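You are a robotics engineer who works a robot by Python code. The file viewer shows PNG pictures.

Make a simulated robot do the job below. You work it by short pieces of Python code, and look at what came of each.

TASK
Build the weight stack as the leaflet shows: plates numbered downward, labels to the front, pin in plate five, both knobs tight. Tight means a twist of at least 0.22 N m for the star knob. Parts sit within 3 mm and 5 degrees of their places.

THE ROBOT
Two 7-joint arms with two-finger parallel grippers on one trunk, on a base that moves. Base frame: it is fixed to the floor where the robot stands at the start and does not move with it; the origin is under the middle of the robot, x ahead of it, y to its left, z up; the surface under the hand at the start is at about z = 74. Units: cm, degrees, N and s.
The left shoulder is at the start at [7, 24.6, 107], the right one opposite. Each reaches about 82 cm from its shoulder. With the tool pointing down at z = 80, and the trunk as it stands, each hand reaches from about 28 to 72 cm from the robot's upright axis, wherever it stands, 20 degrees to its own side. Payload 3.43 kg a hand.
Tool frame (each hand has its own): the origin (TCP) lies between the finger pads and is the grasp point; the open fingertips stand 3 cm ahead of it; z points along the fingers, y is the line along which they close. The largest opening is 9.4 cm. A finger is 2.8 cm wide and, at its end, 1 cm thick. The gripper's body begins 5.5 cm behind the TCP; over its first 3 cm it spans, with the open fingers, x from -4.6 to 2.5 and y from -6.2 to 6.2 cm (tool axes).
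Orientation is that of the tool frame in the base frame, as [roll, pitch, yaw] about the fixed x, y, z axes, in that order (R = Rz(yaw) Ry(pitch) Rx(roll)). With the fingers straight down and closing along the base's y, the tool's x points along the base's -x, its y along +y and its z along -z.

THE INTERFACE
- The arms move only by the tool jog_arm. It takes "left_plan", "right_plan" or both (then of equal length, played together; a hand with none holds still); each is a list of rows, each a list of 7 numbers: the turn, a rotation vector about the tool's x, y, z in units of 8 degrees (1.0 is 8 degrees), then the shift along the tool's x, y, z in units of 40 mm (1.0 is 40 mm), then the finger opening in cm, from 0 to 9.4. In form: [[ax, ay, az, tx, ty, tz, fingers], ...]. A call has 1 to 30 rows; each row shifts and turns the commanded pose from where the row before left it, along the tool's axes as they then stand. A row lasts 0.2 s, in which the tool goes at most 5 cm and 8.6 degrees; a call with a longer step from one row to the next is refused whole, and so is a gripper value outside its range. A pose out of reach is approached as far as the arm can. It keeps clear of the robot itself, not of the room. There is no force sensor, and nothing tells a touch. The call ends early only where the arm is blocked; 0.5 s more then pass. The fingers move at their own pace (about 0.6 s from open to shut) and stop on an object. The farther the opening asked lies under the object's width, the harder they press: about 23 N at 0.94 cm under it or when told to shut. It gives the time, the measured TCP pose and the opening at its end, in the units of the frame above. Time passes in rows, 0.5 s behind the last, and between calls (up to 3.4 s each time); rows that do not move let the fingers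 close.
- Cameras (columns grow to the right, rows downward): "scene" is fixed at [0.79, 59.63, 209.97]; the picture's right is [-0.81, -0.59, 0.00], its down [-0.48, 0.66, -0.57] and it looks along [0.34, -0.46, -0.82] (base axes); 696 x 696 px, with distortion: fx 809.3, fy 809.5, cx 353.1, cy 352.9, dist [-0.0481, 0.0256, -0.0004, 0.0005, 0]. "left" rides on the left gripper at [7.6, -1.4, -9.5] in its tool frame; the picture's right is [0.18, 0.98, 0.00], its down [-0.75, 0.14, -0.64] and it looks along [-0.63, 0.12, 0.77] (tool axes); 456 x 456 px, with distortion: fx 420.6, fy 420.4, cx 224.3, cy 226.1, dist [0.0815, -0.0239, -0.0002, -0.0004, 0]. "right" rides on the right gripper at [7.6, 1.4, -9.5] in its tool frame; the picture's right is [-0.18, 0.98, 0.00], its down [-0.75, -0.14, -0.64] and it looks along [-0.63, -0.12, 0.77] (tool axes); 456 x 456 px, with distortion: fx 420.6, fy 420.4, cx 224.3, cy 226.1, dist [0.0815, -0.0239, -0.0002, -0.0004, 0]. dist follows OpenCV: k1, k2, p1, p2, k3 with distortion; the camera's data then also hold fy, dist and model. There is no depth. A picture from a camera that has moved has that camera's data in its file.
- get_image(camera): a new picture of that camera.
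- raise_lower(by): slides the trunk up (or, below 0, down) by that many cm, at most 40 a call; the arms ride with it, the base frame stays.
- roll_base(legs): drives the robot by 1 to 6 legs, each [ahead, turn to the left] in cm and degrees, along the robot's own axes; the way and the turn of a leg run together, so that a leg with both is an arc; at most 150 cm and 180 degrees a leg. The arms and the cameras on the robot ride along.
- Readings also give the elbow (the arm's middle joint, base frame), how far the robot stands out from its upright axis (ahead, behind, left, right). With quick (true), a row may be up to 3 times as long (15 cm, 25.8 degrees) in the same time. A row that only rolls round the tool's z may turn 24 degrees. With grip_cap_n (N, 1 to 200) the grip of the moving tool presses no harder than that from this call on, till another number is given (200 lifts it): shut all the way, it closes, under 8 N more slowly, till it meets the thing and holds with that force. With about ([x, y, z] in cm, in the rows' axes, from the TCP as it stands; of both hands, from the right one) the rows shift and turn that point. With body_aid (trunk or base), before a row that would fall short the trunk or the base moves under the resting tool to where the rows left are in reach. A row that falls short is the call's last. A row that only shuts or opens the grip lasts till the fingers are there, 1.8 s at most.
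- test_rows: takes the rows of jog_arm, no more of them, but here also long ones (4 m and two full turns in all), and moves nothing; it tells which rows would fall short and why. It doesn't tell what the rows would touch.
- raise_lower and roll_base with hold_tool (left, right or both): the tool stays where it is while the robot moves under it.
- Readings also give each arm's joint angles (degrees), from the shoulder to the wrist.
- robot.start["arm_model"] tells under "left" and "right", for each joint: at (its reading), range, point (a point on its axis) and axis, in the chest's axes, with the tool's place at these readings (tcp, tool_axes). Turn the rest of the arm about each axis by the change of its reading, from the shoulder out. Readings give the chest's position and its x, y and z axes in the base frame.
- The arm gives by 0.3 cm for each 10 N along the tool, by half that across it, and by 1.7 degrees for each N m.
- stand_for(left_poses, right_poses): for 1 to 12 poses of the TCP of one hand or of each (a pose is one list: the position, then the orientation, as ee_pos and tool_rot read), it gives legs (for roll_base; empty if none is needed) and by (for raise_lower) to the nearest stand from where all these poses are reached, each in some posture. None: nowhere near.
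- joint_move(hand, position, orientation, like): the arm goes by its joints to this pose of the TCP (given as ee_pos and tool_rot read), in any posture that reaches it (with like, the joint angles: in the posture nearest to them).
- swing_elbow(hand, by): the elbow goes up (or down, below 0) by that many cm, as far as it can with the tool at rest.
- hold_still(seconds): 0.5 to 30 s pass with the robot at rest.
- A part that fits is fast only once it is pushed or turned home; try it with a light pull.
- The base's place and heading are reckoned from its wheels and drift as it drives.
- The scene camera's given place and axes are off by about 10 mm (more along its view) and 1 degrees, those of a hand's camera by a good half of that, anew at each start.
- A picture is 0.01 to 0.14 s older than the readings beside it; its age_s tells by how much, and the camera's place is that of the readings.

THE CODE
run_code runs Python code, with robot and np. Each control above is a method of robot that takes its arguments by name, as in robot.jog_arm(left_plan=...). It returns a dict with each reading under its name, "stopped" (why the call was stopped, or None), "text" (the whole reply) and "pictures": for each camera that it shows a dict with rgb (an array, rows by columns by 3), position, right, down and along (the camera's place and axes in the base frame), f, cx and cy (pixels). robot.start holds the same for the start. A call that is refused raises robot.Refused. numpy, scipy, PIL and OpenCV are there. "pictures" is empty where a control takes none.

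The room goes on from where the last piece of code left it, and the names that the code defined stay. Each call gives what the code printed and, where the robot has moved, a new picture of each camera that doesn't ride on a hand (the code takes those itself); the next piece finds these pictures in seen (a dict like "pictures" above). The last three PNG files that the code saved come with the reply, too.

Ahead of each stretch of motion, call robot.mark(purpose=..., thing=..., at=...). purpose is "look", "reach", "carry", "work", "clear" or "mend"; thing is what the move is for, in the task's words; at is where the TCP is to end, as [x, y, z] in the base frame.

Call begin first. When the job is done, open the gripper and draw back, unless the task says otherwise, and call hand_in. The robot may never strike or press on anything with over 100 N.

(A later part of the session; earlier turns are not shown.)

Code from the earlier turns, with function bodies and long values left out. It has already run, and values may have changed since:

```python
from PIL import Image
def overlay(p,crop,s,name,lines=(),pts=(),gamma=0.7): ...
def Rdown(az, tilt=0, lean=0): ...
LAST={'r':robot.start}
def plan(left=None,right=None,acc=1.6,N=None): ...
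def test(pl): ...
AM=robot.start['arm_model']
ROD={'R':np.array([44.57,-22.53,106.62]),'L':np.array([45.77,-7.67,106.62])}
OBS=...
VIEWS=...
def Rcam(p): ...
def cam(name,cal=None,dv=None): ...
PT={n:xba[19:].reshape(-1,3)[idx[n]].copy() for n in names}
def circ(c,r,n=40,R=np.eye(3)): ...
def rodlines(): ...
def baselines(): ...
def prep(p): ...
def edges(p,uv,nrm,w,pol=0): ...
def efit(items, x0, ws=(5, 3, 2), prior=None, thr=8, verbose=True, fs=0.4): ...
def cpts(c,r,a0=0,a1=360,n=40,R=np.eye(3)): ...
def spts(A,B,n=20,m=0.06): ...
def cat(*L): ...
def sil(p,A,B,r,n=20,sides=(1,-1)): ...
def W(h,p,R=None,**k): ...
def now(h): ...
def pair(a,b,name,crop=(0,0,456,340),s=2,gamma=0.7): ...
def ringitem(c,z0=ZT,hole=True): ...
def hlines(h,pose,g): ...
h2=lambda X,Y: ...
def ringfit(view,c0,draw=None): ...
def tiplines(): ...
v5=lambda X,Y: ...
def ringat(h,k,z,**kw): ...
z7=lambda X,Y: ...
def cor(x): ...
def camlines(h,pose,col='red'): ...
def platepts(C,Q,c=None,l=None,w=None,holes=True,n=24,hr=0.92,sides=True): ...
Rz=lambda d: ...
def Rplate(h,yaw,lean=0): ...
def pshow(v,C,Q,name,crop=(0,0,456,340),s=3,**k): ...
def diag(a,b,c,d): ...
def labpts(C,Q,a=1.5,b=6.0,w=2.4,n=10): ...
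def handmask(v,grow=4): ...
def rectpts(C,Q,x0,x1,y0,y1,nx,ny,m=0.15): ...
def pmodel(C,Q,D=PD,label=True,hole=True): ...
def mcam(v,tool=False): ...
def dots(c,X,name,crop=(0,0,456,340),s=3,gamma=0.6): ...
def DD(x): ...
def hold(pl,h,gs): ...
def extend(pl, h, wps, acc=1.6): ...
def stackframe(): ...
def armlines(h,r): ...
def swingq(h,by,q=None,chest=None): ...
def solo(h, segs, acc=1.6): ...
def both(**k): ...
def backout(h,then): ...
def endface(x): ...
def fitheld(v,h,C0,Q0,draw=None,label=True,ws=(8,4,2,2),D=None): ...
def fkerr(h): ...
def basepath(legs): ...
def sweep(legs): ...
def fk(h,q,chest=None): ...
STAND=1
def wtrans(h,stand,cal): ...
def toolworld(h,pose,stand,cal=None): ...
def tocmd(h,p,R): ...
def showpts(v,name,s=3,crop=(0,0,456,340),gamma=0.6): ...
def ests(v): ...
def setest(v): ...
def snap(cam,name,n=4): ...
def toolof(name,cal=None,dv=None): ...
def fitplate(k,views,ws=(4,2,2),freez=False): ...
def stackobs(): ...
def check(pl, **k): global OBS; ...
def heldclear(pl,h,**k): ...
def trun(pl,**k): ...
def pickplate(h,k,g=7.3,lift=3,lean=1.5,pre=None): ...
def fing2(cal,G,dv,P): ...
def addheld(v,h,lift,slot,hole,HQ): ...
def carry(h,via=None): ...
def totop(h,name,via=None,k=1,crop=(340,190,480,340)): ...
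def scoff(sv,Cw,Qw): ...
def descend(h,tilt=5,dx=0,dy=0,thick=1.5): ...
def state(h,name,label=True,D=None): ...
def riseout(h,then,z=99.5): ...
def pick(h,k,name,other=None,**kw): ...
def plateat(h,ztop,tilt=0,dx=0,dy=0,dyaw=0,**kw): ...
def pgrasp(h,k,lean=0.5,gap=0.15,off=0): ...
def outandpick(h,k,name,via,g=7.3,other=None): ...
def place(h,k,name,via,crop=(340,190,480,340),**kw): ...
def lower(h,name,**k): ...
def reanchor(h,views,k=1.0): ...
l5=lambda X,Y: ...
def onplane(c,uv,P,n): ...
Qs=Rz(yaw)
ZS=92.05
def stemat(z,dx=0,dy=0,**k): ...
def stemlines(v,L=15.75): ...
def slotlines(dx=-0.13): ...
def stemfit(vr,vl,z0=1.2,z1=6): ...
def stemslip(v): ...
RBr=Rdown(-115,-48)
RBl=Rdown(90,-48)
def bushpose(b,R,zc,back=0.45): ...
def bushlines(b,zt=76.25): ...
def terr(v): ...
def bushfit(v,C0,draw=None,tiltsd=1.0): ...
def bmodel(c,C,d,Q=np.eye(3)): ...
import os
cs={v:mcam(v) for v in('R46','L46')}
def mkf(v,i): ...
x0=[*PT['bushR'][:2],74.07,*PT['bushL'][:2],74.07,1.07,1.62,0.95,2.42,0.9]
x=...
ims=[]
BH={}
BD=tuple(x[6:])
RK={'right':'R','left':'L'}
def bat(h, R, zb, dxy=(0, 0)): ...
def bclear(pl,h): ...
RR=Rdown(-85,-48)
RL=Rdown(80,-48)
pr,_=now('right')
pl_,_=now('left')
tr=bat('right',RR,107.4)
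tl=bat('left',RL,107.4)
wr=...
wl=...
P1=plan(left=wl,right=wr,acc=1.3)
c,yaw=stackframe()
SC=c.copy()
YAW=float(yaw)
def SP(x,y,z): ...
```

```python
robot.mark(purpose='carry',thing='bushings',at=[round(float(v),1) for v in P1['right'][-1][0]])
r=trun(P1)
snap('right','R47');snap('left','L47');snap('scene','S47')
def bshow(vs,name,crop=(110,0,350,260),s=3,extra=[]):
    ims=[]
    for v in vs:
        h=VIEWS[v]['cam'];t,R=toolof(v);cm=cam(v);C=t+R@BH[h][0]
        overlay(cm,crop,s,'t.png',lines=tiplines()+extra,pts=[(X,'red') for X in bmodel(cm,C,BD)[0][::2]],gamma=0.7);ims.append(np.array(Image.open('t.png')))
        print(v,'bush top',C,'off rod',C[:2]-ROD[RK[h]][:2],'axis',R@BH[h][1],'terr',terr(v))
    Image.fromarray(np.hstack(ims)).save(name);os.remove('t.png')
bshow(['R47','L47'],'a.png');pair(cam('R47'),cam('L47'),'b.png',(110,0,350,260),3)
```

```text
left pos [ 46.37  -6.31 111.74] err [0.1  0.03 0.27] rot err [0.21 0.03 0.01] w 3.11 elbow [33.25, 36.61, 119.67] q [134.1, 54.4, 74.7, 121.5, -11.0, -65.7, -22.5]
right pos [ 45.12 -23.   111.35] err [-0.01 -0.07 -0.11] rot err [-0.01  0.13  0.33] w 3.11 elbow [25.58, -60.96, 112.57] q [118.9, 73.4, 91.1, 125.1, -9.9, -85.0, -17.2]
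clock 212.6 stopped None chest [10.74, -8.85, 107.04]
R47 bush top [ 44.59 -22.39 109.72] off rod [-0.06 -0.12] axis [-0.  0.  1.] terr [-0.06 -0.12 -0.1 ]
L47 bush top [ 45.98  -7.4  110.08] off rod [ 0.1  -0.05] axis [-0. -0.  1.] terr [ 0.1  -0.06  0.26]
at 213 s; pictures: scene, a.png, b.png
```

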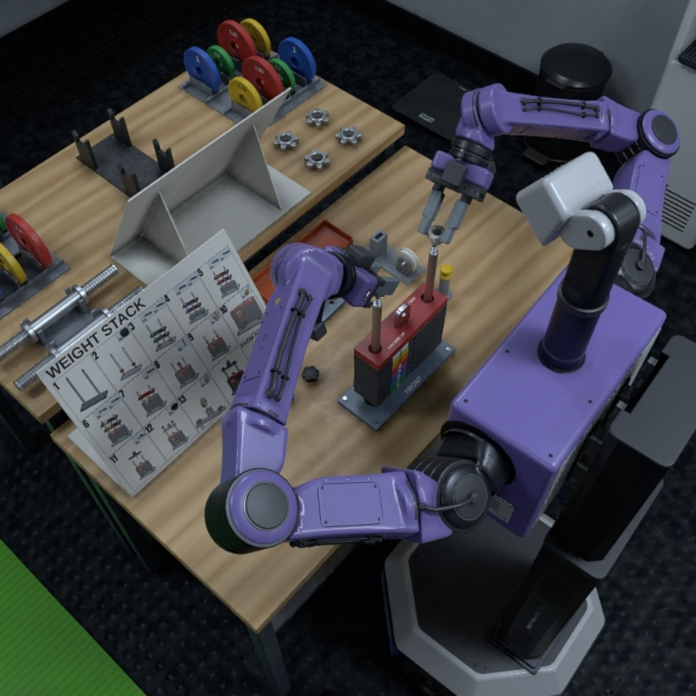

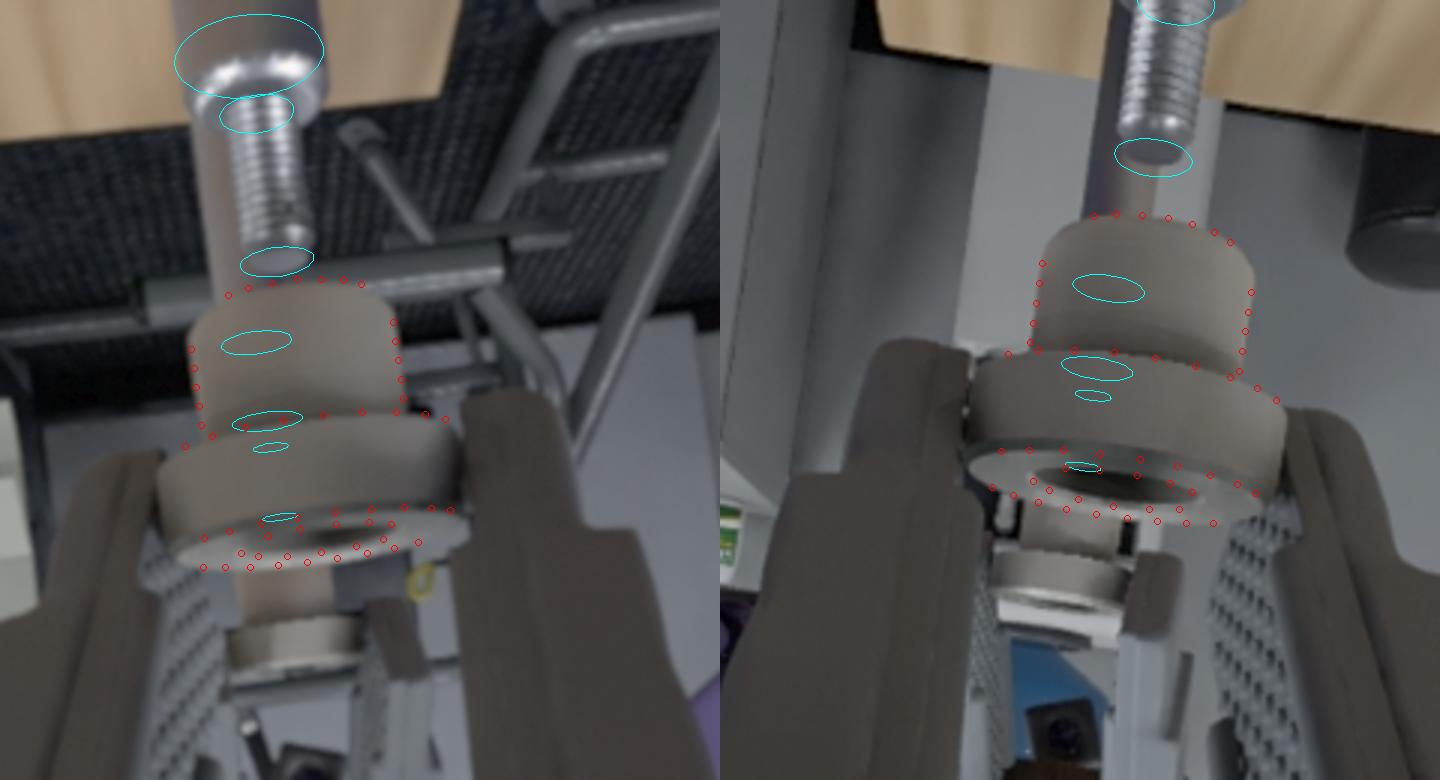

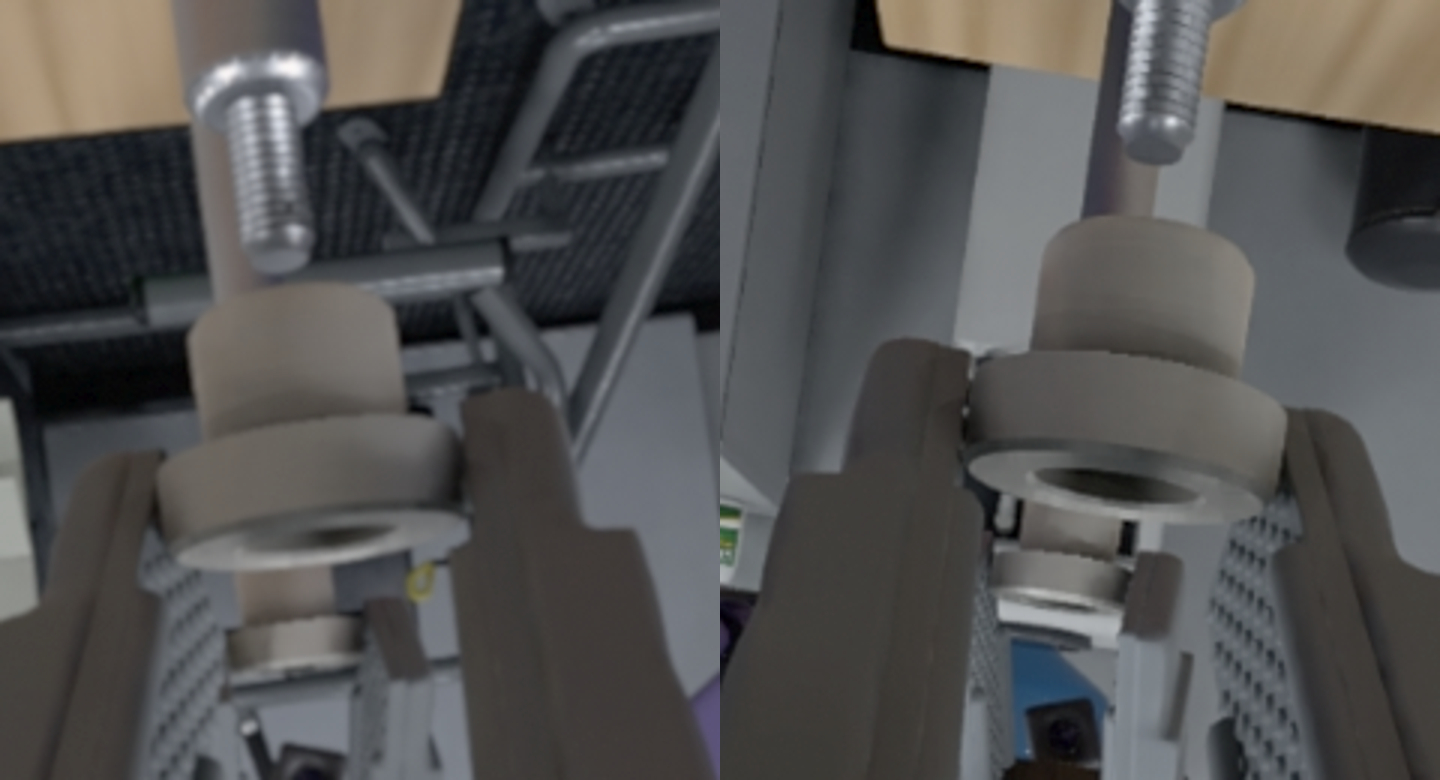

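```python
def rodfit(v,k,zs=(104.3,101),stud=True,draw=None,sd=0.15):
    cm=mcam(v);cm['mask']=handmask(v,1)
    def f(x):
        T=np.array([x[0],x[1],x[2]]);w=cm['position']-T;a=np.degrees(np.arctan2(w[1],w[0]))
        o=[sil(cm,[x[0],x[1],zs[0]],[x[0],x[1],zs[1]],0.8,16)]
        if stud:o+=[sil(cm,T-[0,0,0.3],T-[0,0,1.4],0.39,12),cpts(T,0.28,a+120,a+240,8)]
        return cat(*o)
    x0=np.array([*ROD[k][:2],106.67])
    x=efit([(cm,f)],x0,ws=(5,3,2),prior=lambda x:(x-x0)/[sd,sd,0.1]*0.3,thr=3)
    if draw: overlay(cm,(130,0,330,130),4,draw,pts=[(X,'red') for X in f(x)[0]],gamma=0.7)
    return x
for v,k,n in (('R47','R','a.png'),('L47','L','b.png')):
    x=rodfit(v,k,draw=n);h=VIEWS[v]['cam'];t,R=toolof(v);C=t+R@BH[h][0];print(k,x,x[:2]-ROD[k][:2],'bush-rod',C-[0,0,2.42]-x)
t,R=toolof('R47');C=t+R@BH['right'][0]
overlay(cam('S47'),(410,205,460,275),14,'c.png',lines=tiplines()+[(circ(C,1.62),'lime'),(circ(C,0.85),'red'),(circ(C-[0,0,2.42],1.08),'yellow')],gamma=0.7)
```

```text
efit [44.623, -21.722, 106.472] n [38] med 0.31
R [ 44.62 -21.72 106.47] [-0.03  0.55] bush-rod [-0.04 -0.67  0.83]
efit [45.864, -7.54, 106.527] n [32] med 0.14
L [ 45.86  -7.54 106.53] [-0.01 -0.19] bush-rod [0.11 0.14 1.13]
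at 213 s; pictures: a.png, b.png, c.png
```

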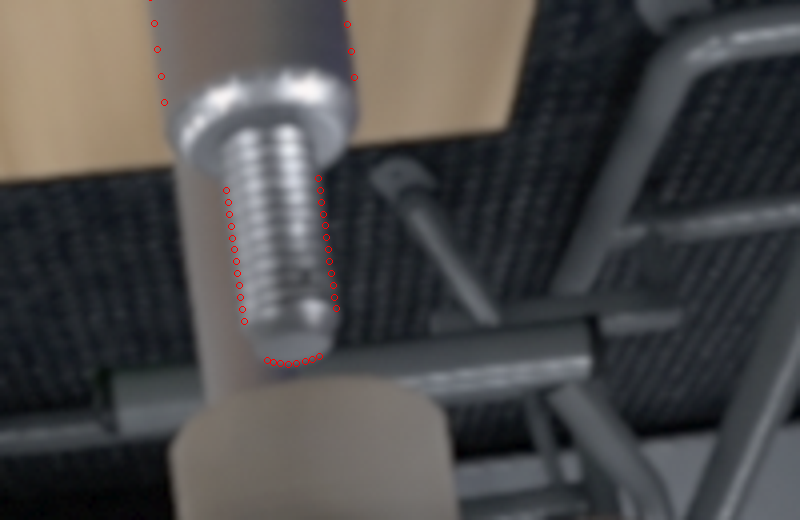

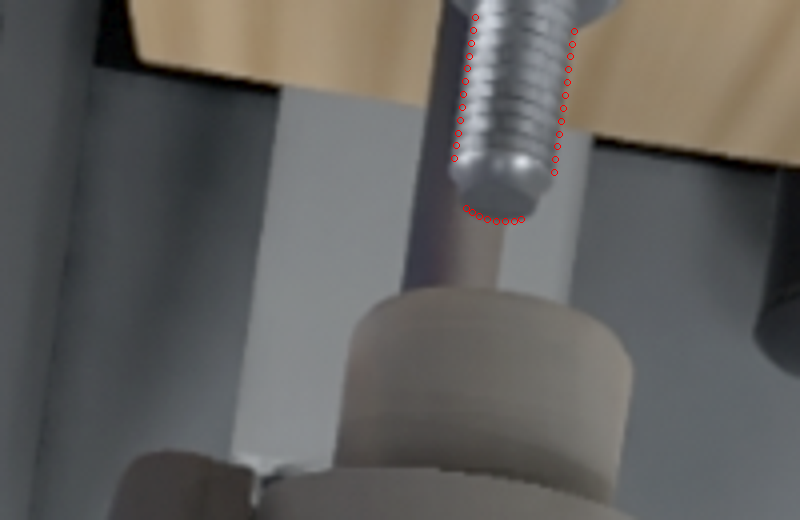

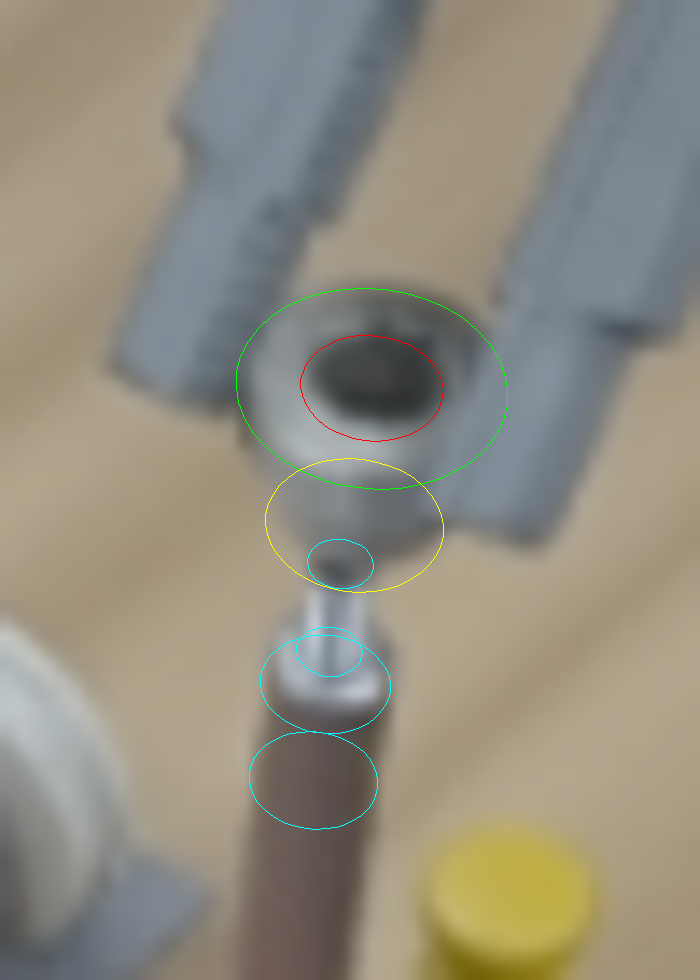

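```python
OFF={'right':np.array([0.01,0.15,0.1]),'left':np.array([-0.1,0.0,-0.26])};RB={'right':RR,'left':RL}
P=plan(**{h:[W(h,bat(h,RB[h],106.9)+OFF[h],RB[h],v=0.8,b=0.2),W(h,bat(h,RB[h],105.15)+OFF[h],RB[h],v=0.8)] for h in RB})
r=trun(P)
snap('right','R48');snap('left','L48');snap('scene','S48')
bshow(['R48','L48'],'a.png');pair(cam('R48'),cam('L48'),'b.png',(110,0,350,260),3)
def rodfit2(v,k,z0,z1,draw=None):
    cm=mcam(v);cm['mask']=handmask(v,1);t,R=toolof(v);ax=R[:,1]
    f=lambda x: sil(cm,np.array([*ROD[k][:2],z0])+x[0]*ax,np.array([*ROD[k][:2],z1])+x[0]*ax,x[1],24)
    x=efit([(cm,f)],[0,0.78],ws=(4,3,2),thr=3)
    return x[0]*ax[:2],x[1]
for v,k in (('R48','R'),('L48','L')): print(k,rodfit2(v,k,104.2,101.5))
```

```text
left pos [ 46.15  -6.33 109.04] err [-0.02  0.01  0.08] rot err [ 0.2  -0.03  0.09] w 3.11 elbow [33.43, 37.22, 118.98] q [132.4, 55.6, 72.7, 124.6, -14.6, -62.0, -24.6]
right pos [ 45.18 -22.9  109.14] err [ 0.04 -0.12 -0.17] rot err [-0.01  0.07  0.26] w 3.11 elbow [25.64, -61.24, 112.04] q [117.2, 74.5, 89.4, 127.3, -12.9, -82.0, -19.6]
clock 214.1 stopped None chest [10.7, -8.88, 107.04]
R48 bush top [ 44.62 -22.2  107.52] off rod [-0.03  0.07] axis [-0.  0.  1.] terr [-0.03 -0.08 -0.15]
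L48 bush top [ 45.76  -7.44 107.4 ] off rod [-0.11 -0.09] axis [-0. -0.  1.] terr [-0.01 -0.09  0.09]
efit [-0.041, 0.796] n [41] med 0.29
R (array([0.04, 0.  ]), np.float64(0.7957948110032779))
efit [-0.005, 0.797] n [30] med 0.07
L (array([-0.,  0.]), np.float64(0.7971907615663891))
at 214 s; pictures: scene, a.png, b.png
```

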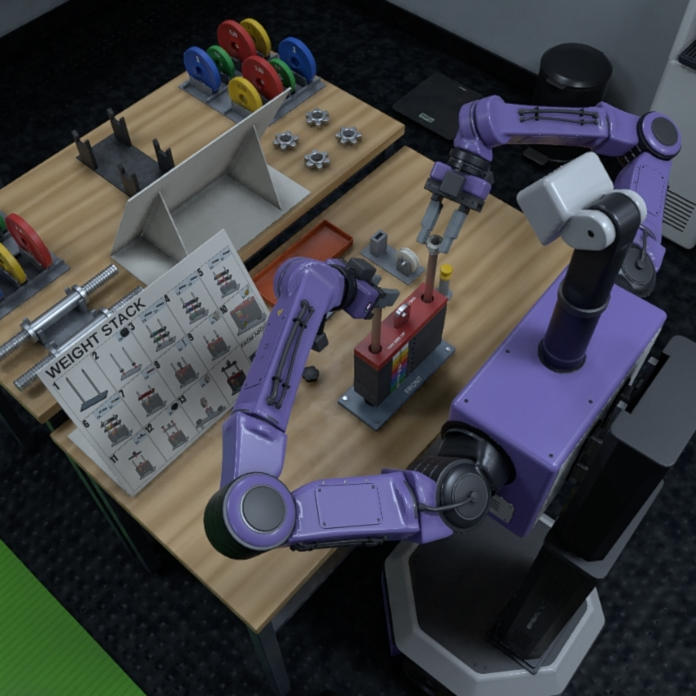

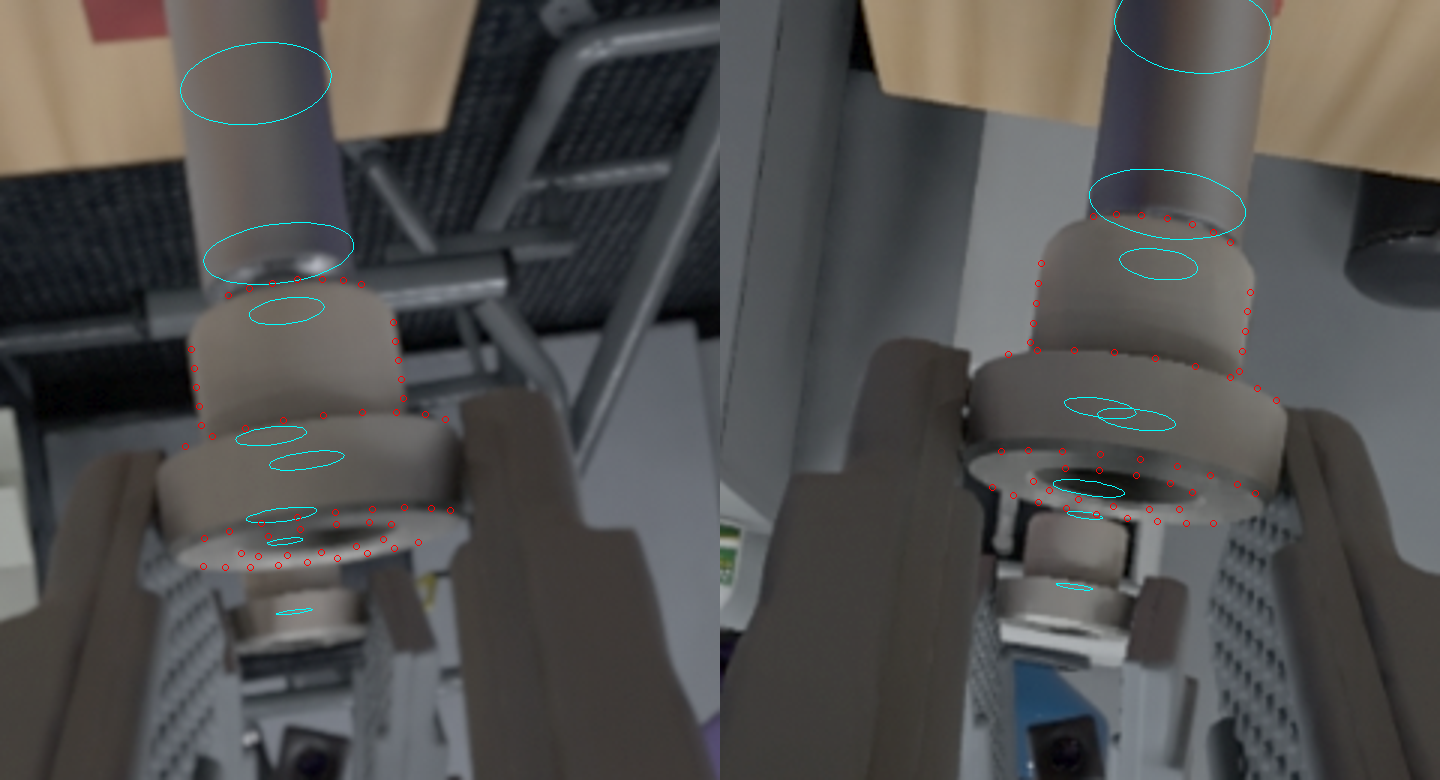

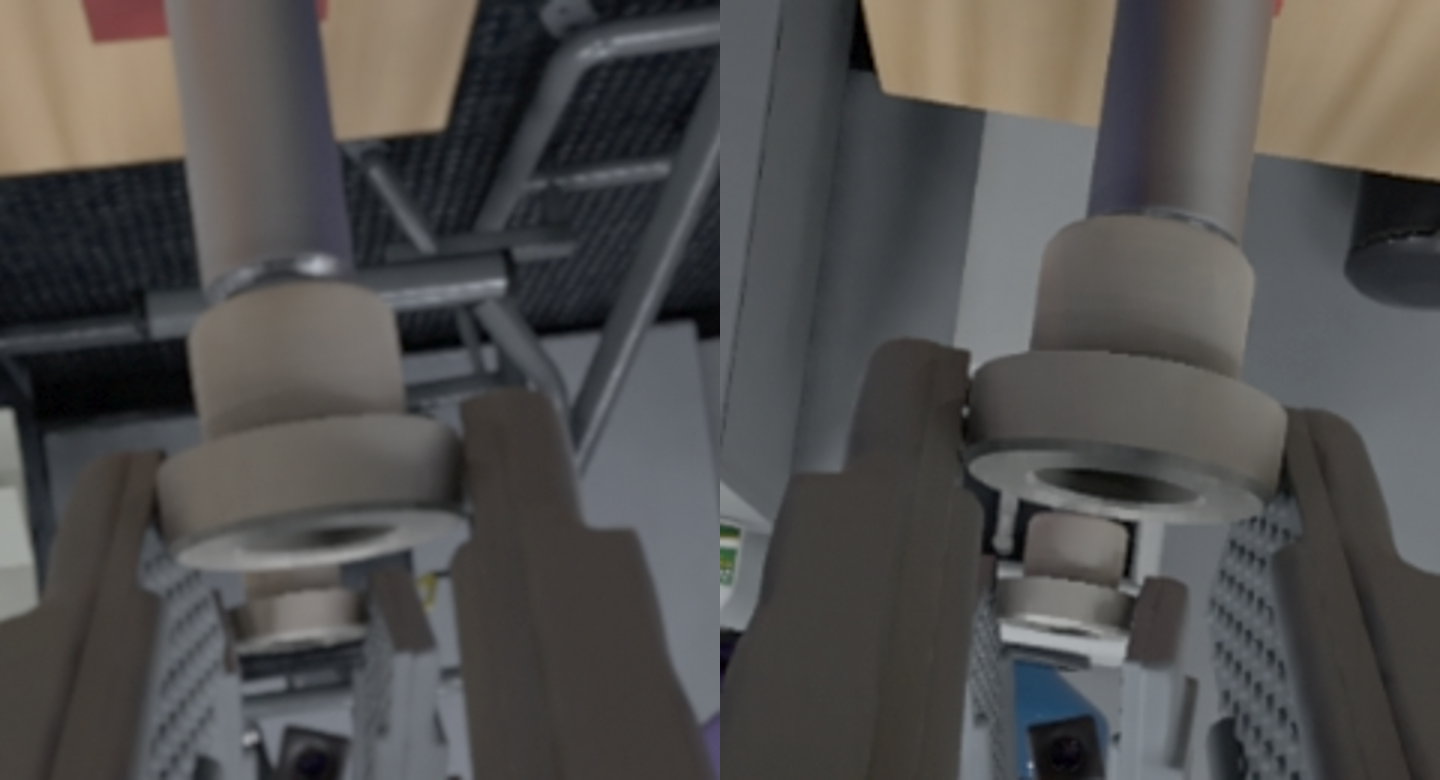

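```python
OFF={'right':np.array([0.07,0.09,0.12]),'left':np.array([0.0,0.08,-0.1])}
P=plan(**{h:[W(h,bat(h,RB[h],104.95)+OFF[h],RB[h],v=0.25,b=0.05),W(h,bat(h,RB[h],103.9)+OFF[h],RB[h],v=0.4)] for h in RB})
r=trun(P)
snap('right','R49');snap('left','L49')
bshow(['R49','L49'],'a.png')
for v,k in (('R49','R'),('L49','L')): print(k,rodfit2(v,k,103.5,100.5))
```

```text
left pos [ 46.23  -6.28 108.05] err [-0.04 -0.02  0.18] rot err [ 0.11  0.05 -0.09] w 3.11 elbow [33.63, 37.55, 118.84] q [131.4, 56.1, 71.8, 125.4, -15.8, -60.9, -25.8]
right pos [ 45.13 -22.95 108.17] err [-0.07 -0.11  0.09] rot err [0.   0.   0.19] w 3.11 elbow [25.21, -61.12, 111.93] q [116.2, 75.2, 88.5, 128.2, -14.3, -80.8, -21.0]
clock 215.3 stopped None chest [10.74, -8.88, 106.98]
R49 bush top [ 44.66 -22.27 106.44] off rod [ 0.01 -0.01] axis [-0.  0.  1.] terr [-0.05 -0.09  0.  ]
L49 bush top [ 45.87  -7.32 106.32] off rod [-0.    0.03] axis [ 0. -0.  1.] terr [ 0.   -0.05  0.1 ]
efit [-0.026, 0.802] n [43] med 0.27
R (array([0.03, 0.  ]), np.float64(0.8023100185664856))
efit [-0.03, 0.799] n [34] med 0.07
L (array([-0.03,  0.01]), np.float64(0.7985315138550529))
at 215 s; pictures: scene, a.png
```

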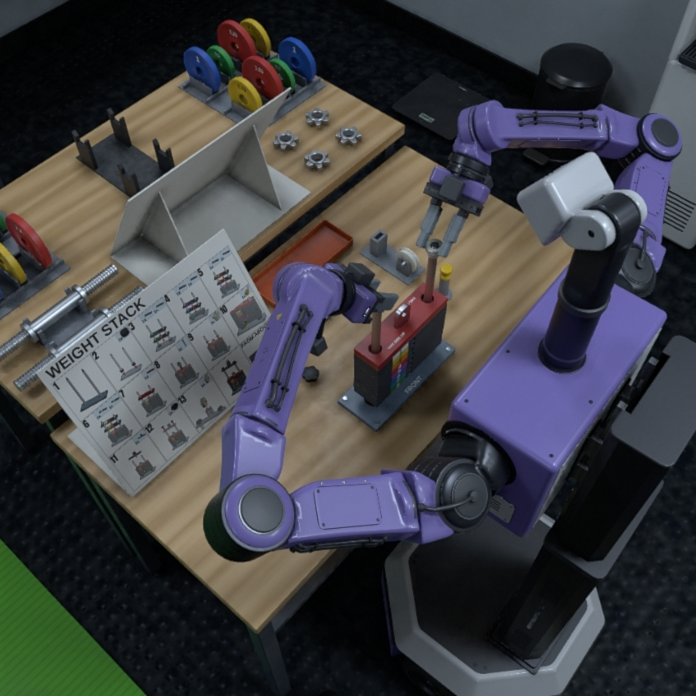

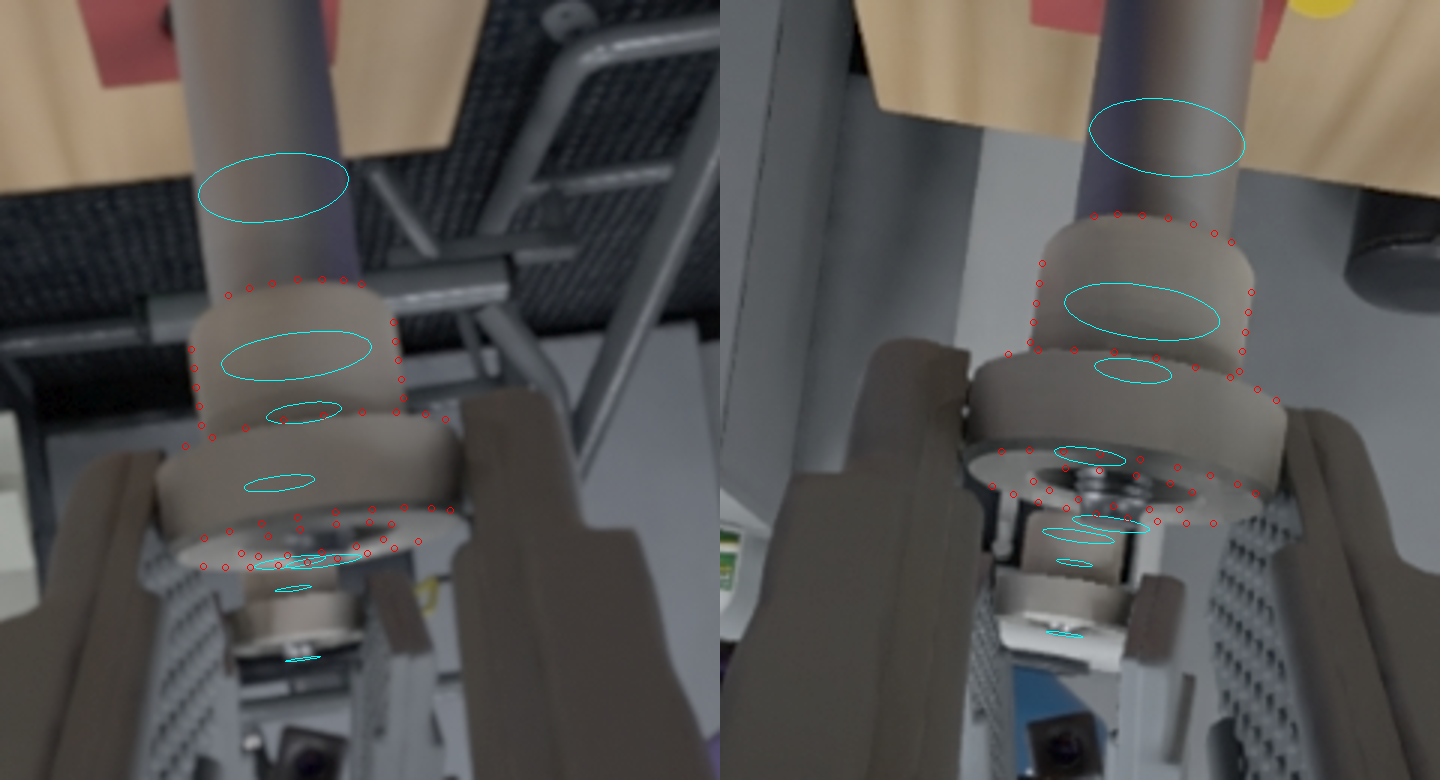

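```python
OFF={'right':np.array([0.06,0.09,0.05]),'left':np.array([0.0,0.06,-0.12])}
P=plan(acc=0.8,**{h:[W(h,bat(h,RB[h],92.4)+OFF[h],RB[h],v=1.6)] for h in RB})
r=trun(P)
snap('right','R50');snap('left','L50')
hl=[(circ([*ROD[k][:2],ZS],1.2),'yellow') for k in 'RL']
bshow(['R50','L50'],'a.png',extra=hl);pair(cam('R50'),cam('L50'),'b.png',(110,0,350,260),3)
```

```text
left pos [46.32 -6.34 96.52] err [ 0.05 -0.06  0.17] rot err [ 0.21  0.03 -0.09] w 3.11 elbow [35.18, 38.11, 114.84] q [121.0, 57.0, 63.1, 131.2, -32.0, -46.7, -34.9]
right pos [ 44.93 -22.91  96.36] err [-0.26 -0.07 -0.15] rot err [-0.09 -0.14  0.14] w 3.11 elbow [24.11, -62.07, 108.16] q [106.0, 79.3, 78.1, 134.6, -30.4, -67.3, -34.9]
clock 217.6 stopped None chest [10.59, -8.82, 106.88]
R50 bush top [ 44.5  -22.23  94.8 ] off rod [-0.15  0.04] axis [-0.  0.  1.] terr [-0.21 -0.04 -0.07]
L50 bush top [45.91 -7.29 94.92] off rod [0.04 0.06] axis [-0. -0.  1.] terr [ 0.04 -0.    0.22]
at 218 s; pictures: scene, a.png, b.png
```

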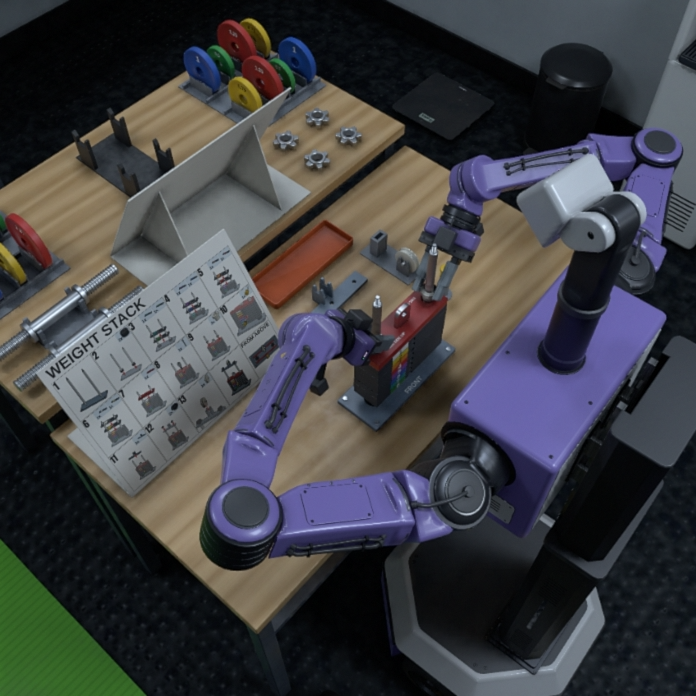

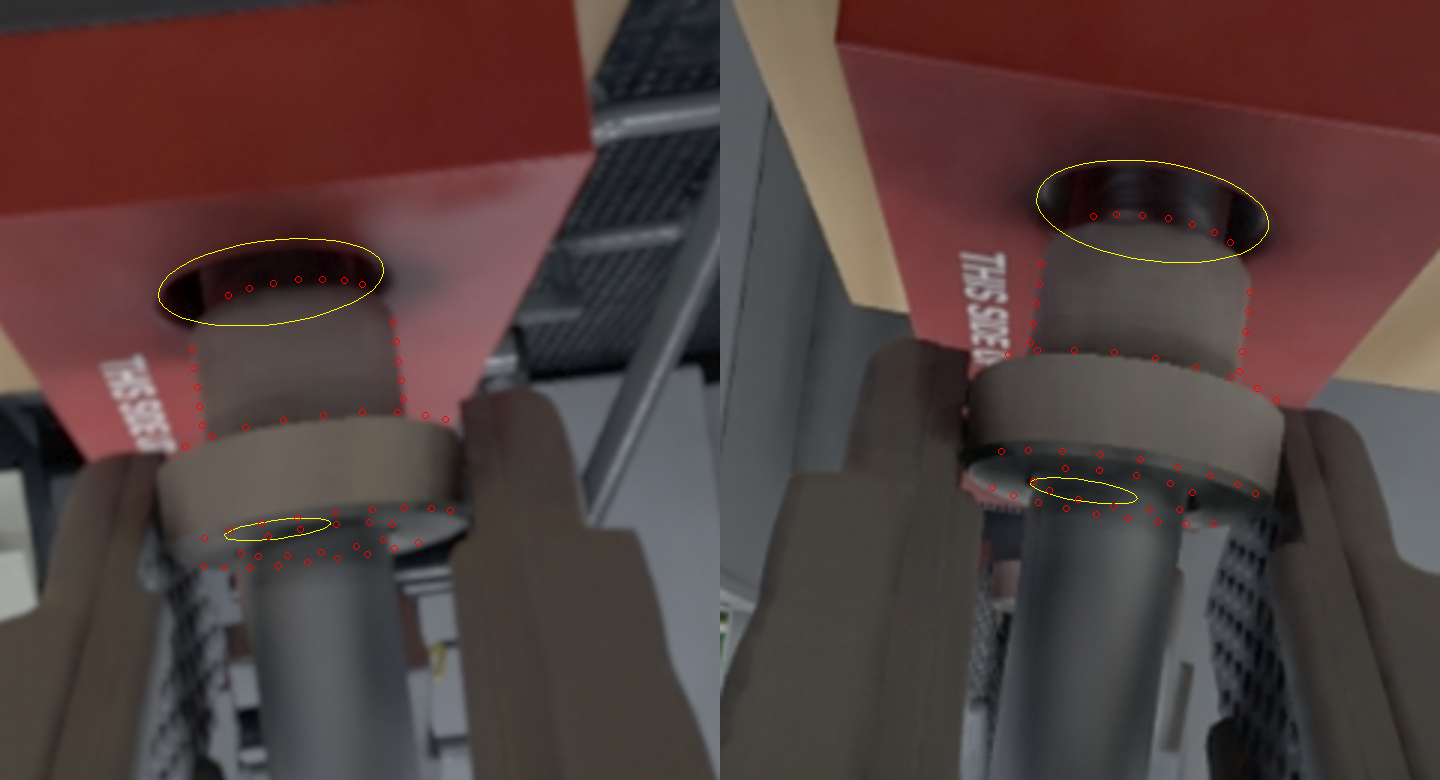

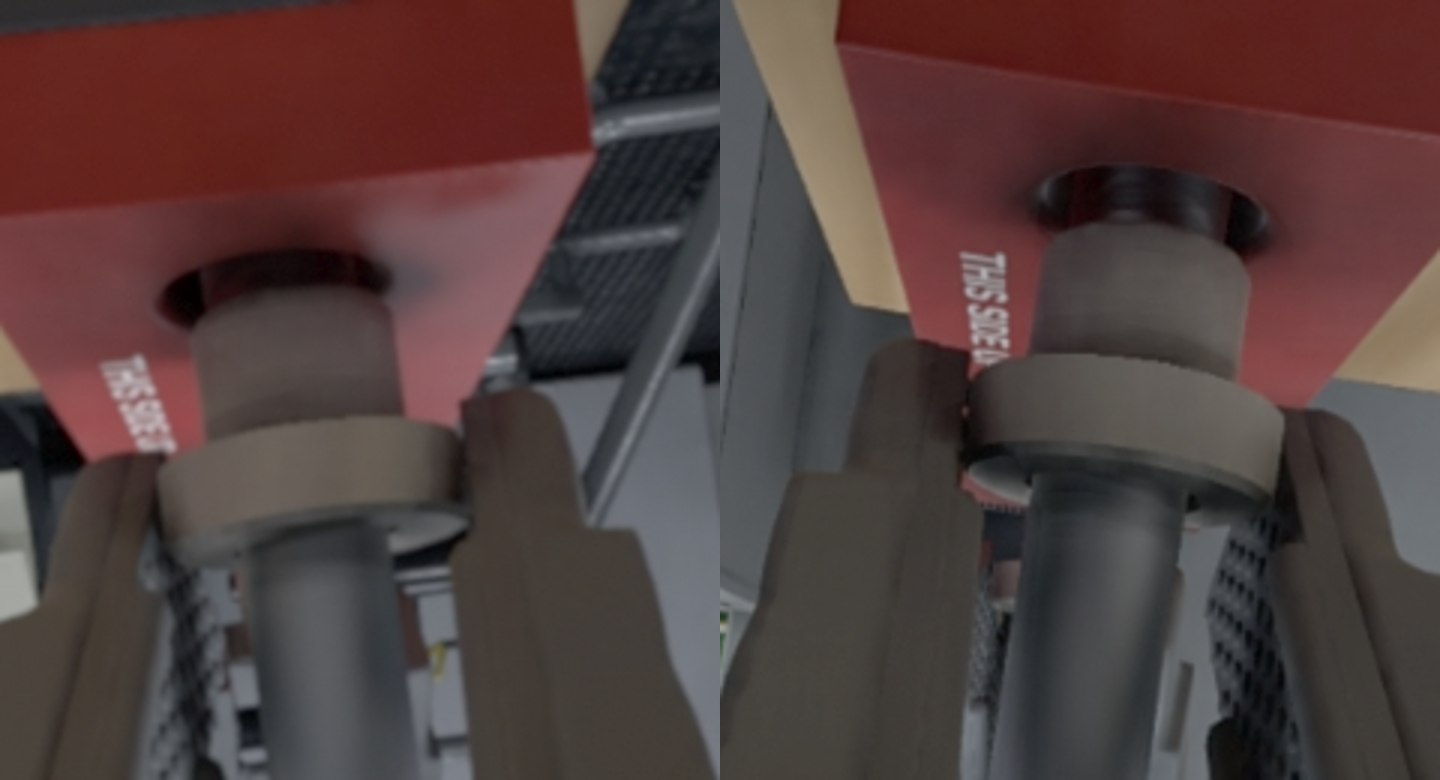

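```python
OFF={'right':np.array([0.17,0.08,0.08]),'left':np.array([0.0,0.04,-0.18])}
P=both(**{h:solo(h,[[W(h,bat(h,RB[h],92.2)+OFF[h],RB[h],v=0.3,b=0.05),W(h,bat(h,RB[h],91.22)+OFF[h],RB[h],v=0.4)]]) for h in RB})
r=trun(P)
snap('right','R51');snap('left','L51')
bshow(['R51','L51'],'a.png',extra=hl);pair(cam('R51'),cam('L51'),'b.png',(110,0,350,260),3)
```

```text
right pos [ 45.19 -22.82  95.27] err [-0.11  0.03 -0.09] rot err [-0.01  0.07  0.26] w 3.11 elbow [23.77, -61.47, 108.32] q [104.9, 79.2, 77.0, 134.3, -31.5, -66.1, -36.5]
left pos [46.28 -6.23 95.09] err [ 0.01  0.07 -0.02] rot err [ 0.17 -0.17  0.14] w 3.11 elbow [35.68, 37.89, 114.47] q [119.8, 56.7, 61.8, 131.5, -34.0, -44.9, -35.9]
clock 218.9 stopped None chest [10.57, -8.78, 106.88]
R51 bush top [ 44.69 -22.17  93.65] off rod [0.04 0.1 ] axis [-0.  0.  1.] terr [-0.12  0.02 -0.07]
L51 bush top [45.86 -7.24 93.54] off rod [-0.01  0.1 ] axis [-0. -0.  1.] terr [-0.02  0.06  0.08]
at 219 s; pictures: scene, a.png, b.png
```

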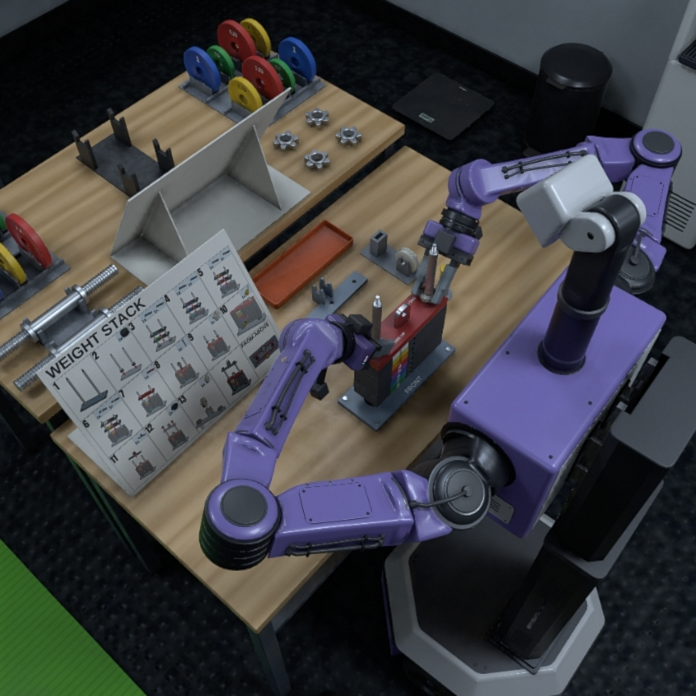

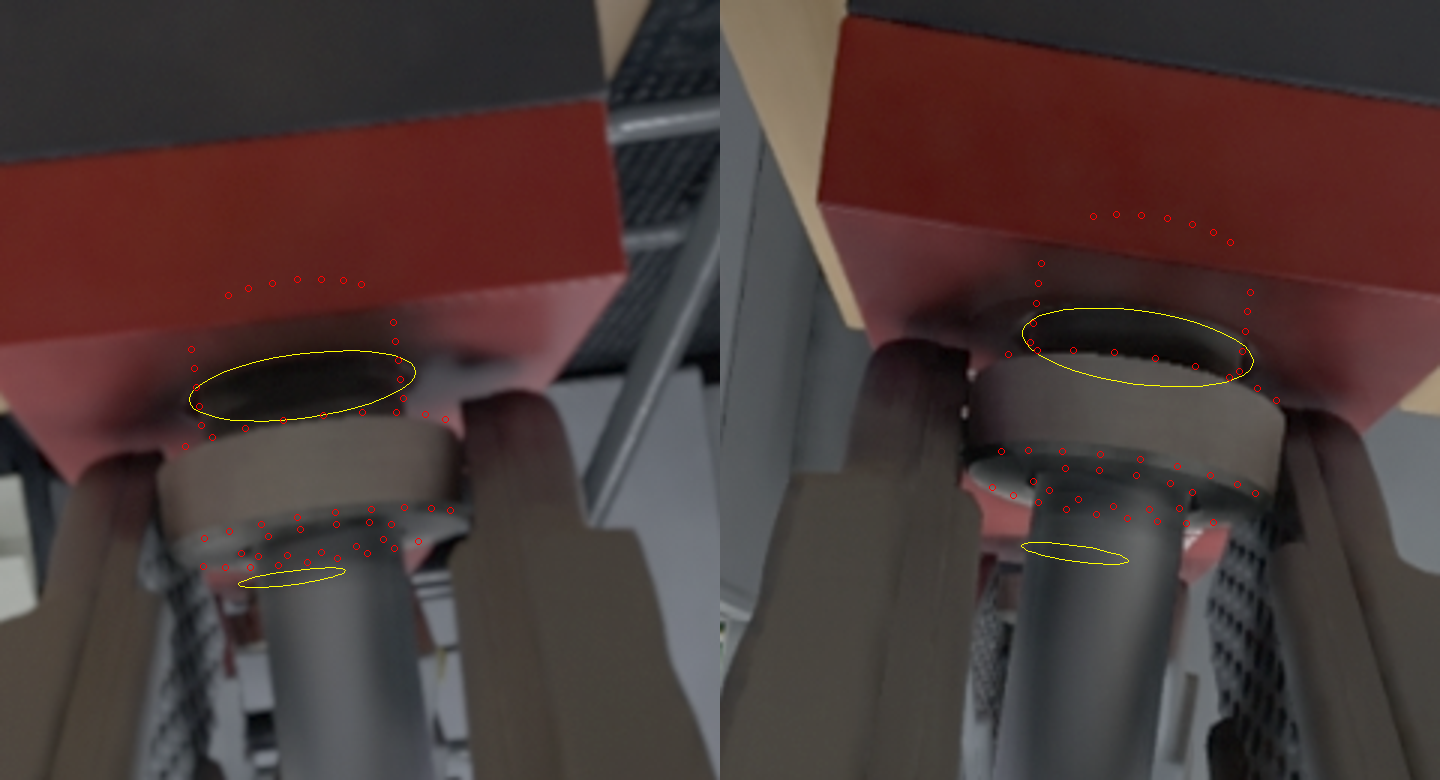

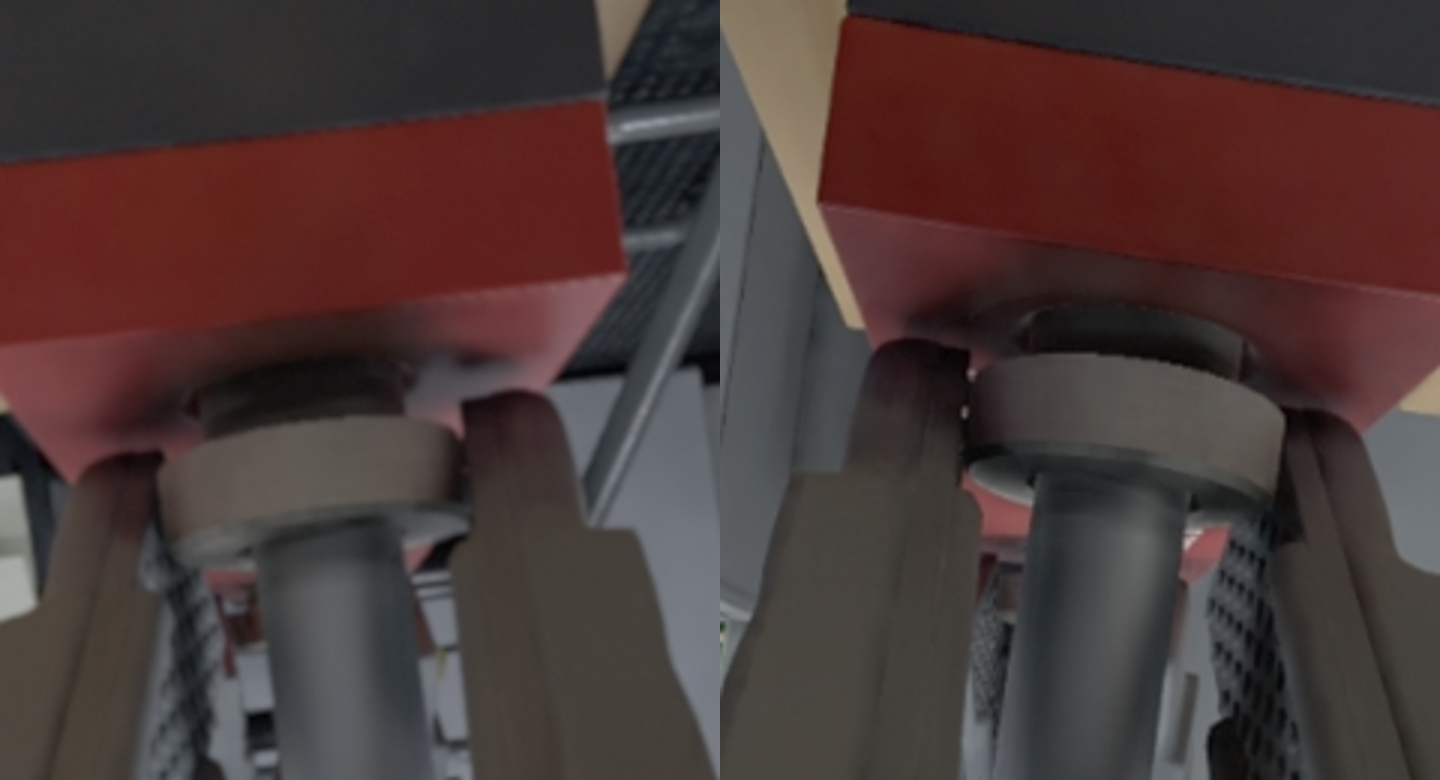

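```python
def cornat(h,z,fw=0.0):
    R=RB[h];f=R[:,2].copy();f[2]=0;f/=np.linalg.norm(f)
    return np.array([*ROD[RK[h]][:2],z])+fw*f-R@np.array([1.4,0,3.0])
OFF={'right':np.array([0.12,0.02,0.08]),'left':np.array([0.0,-0.02,-0.12])}
robot.mark(purpose='work',thing='bushings',at=[round(float(v),1) for v in cornat('right',93.0)])
P=both(**{h:solo(h,[(3.5,3.9,3.9),[W(h,cornat(h,93.95,0.1)+OFF[h],RB[h],v=1.0,g=3.9)]]) for h in RB})
r=trun(P)
snap('right','R52');snap('left','L52')
def seatshow(vs,name,crop=(110,0,350,260),s=3):
    ims=[]
    for v in vs:
        h=VIEWS[v]['cam'];cm=cam(v);C=np.array([*ROD[RK[h]][:2],ZS+0.05+0.9])
        overlay(cm,crop,s,'t.png',lines=[(circ(C,1.55),'lime'),(circ(C-[0,0,0.9],1.62),'yellow')],gamma=0.7);ims.append(np.array(Image.open('t.png')))
    Image.fromarray(np.hstack(ims)).save(name);os.remove('t.png')
seatshow(['R52','L52'],'a.png');pair(cam('R52'),cam('L52'),'b.png',(110,0,350,260),3)
```

```text
right pos [ 45.45 -23.28  96.98] err [ 0.17 -0.09 -0.1 ] rot err [-0.02  0.2   0.31] w 3.94 elbow [23.62, -61.6, 108.33] q [106.9, 79.7, 78.1, 133.8, -28.6, -68.9, -34.9]
left pos [46.57 -5.84 97.04] err [0.21 0.1  0.16] rot err [ 0.19 -0.1   0.06] w 3.92 elbow [34.67, 38.26, 115.1] q [122.1, 57.7, 63.1, 131.1, -30.7, -48.0, -34.8]
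clock 220.7 stopped None chest [10.63, -8.8, 106.88]
at 221 s; pictures: scene, a.png, b.png
```

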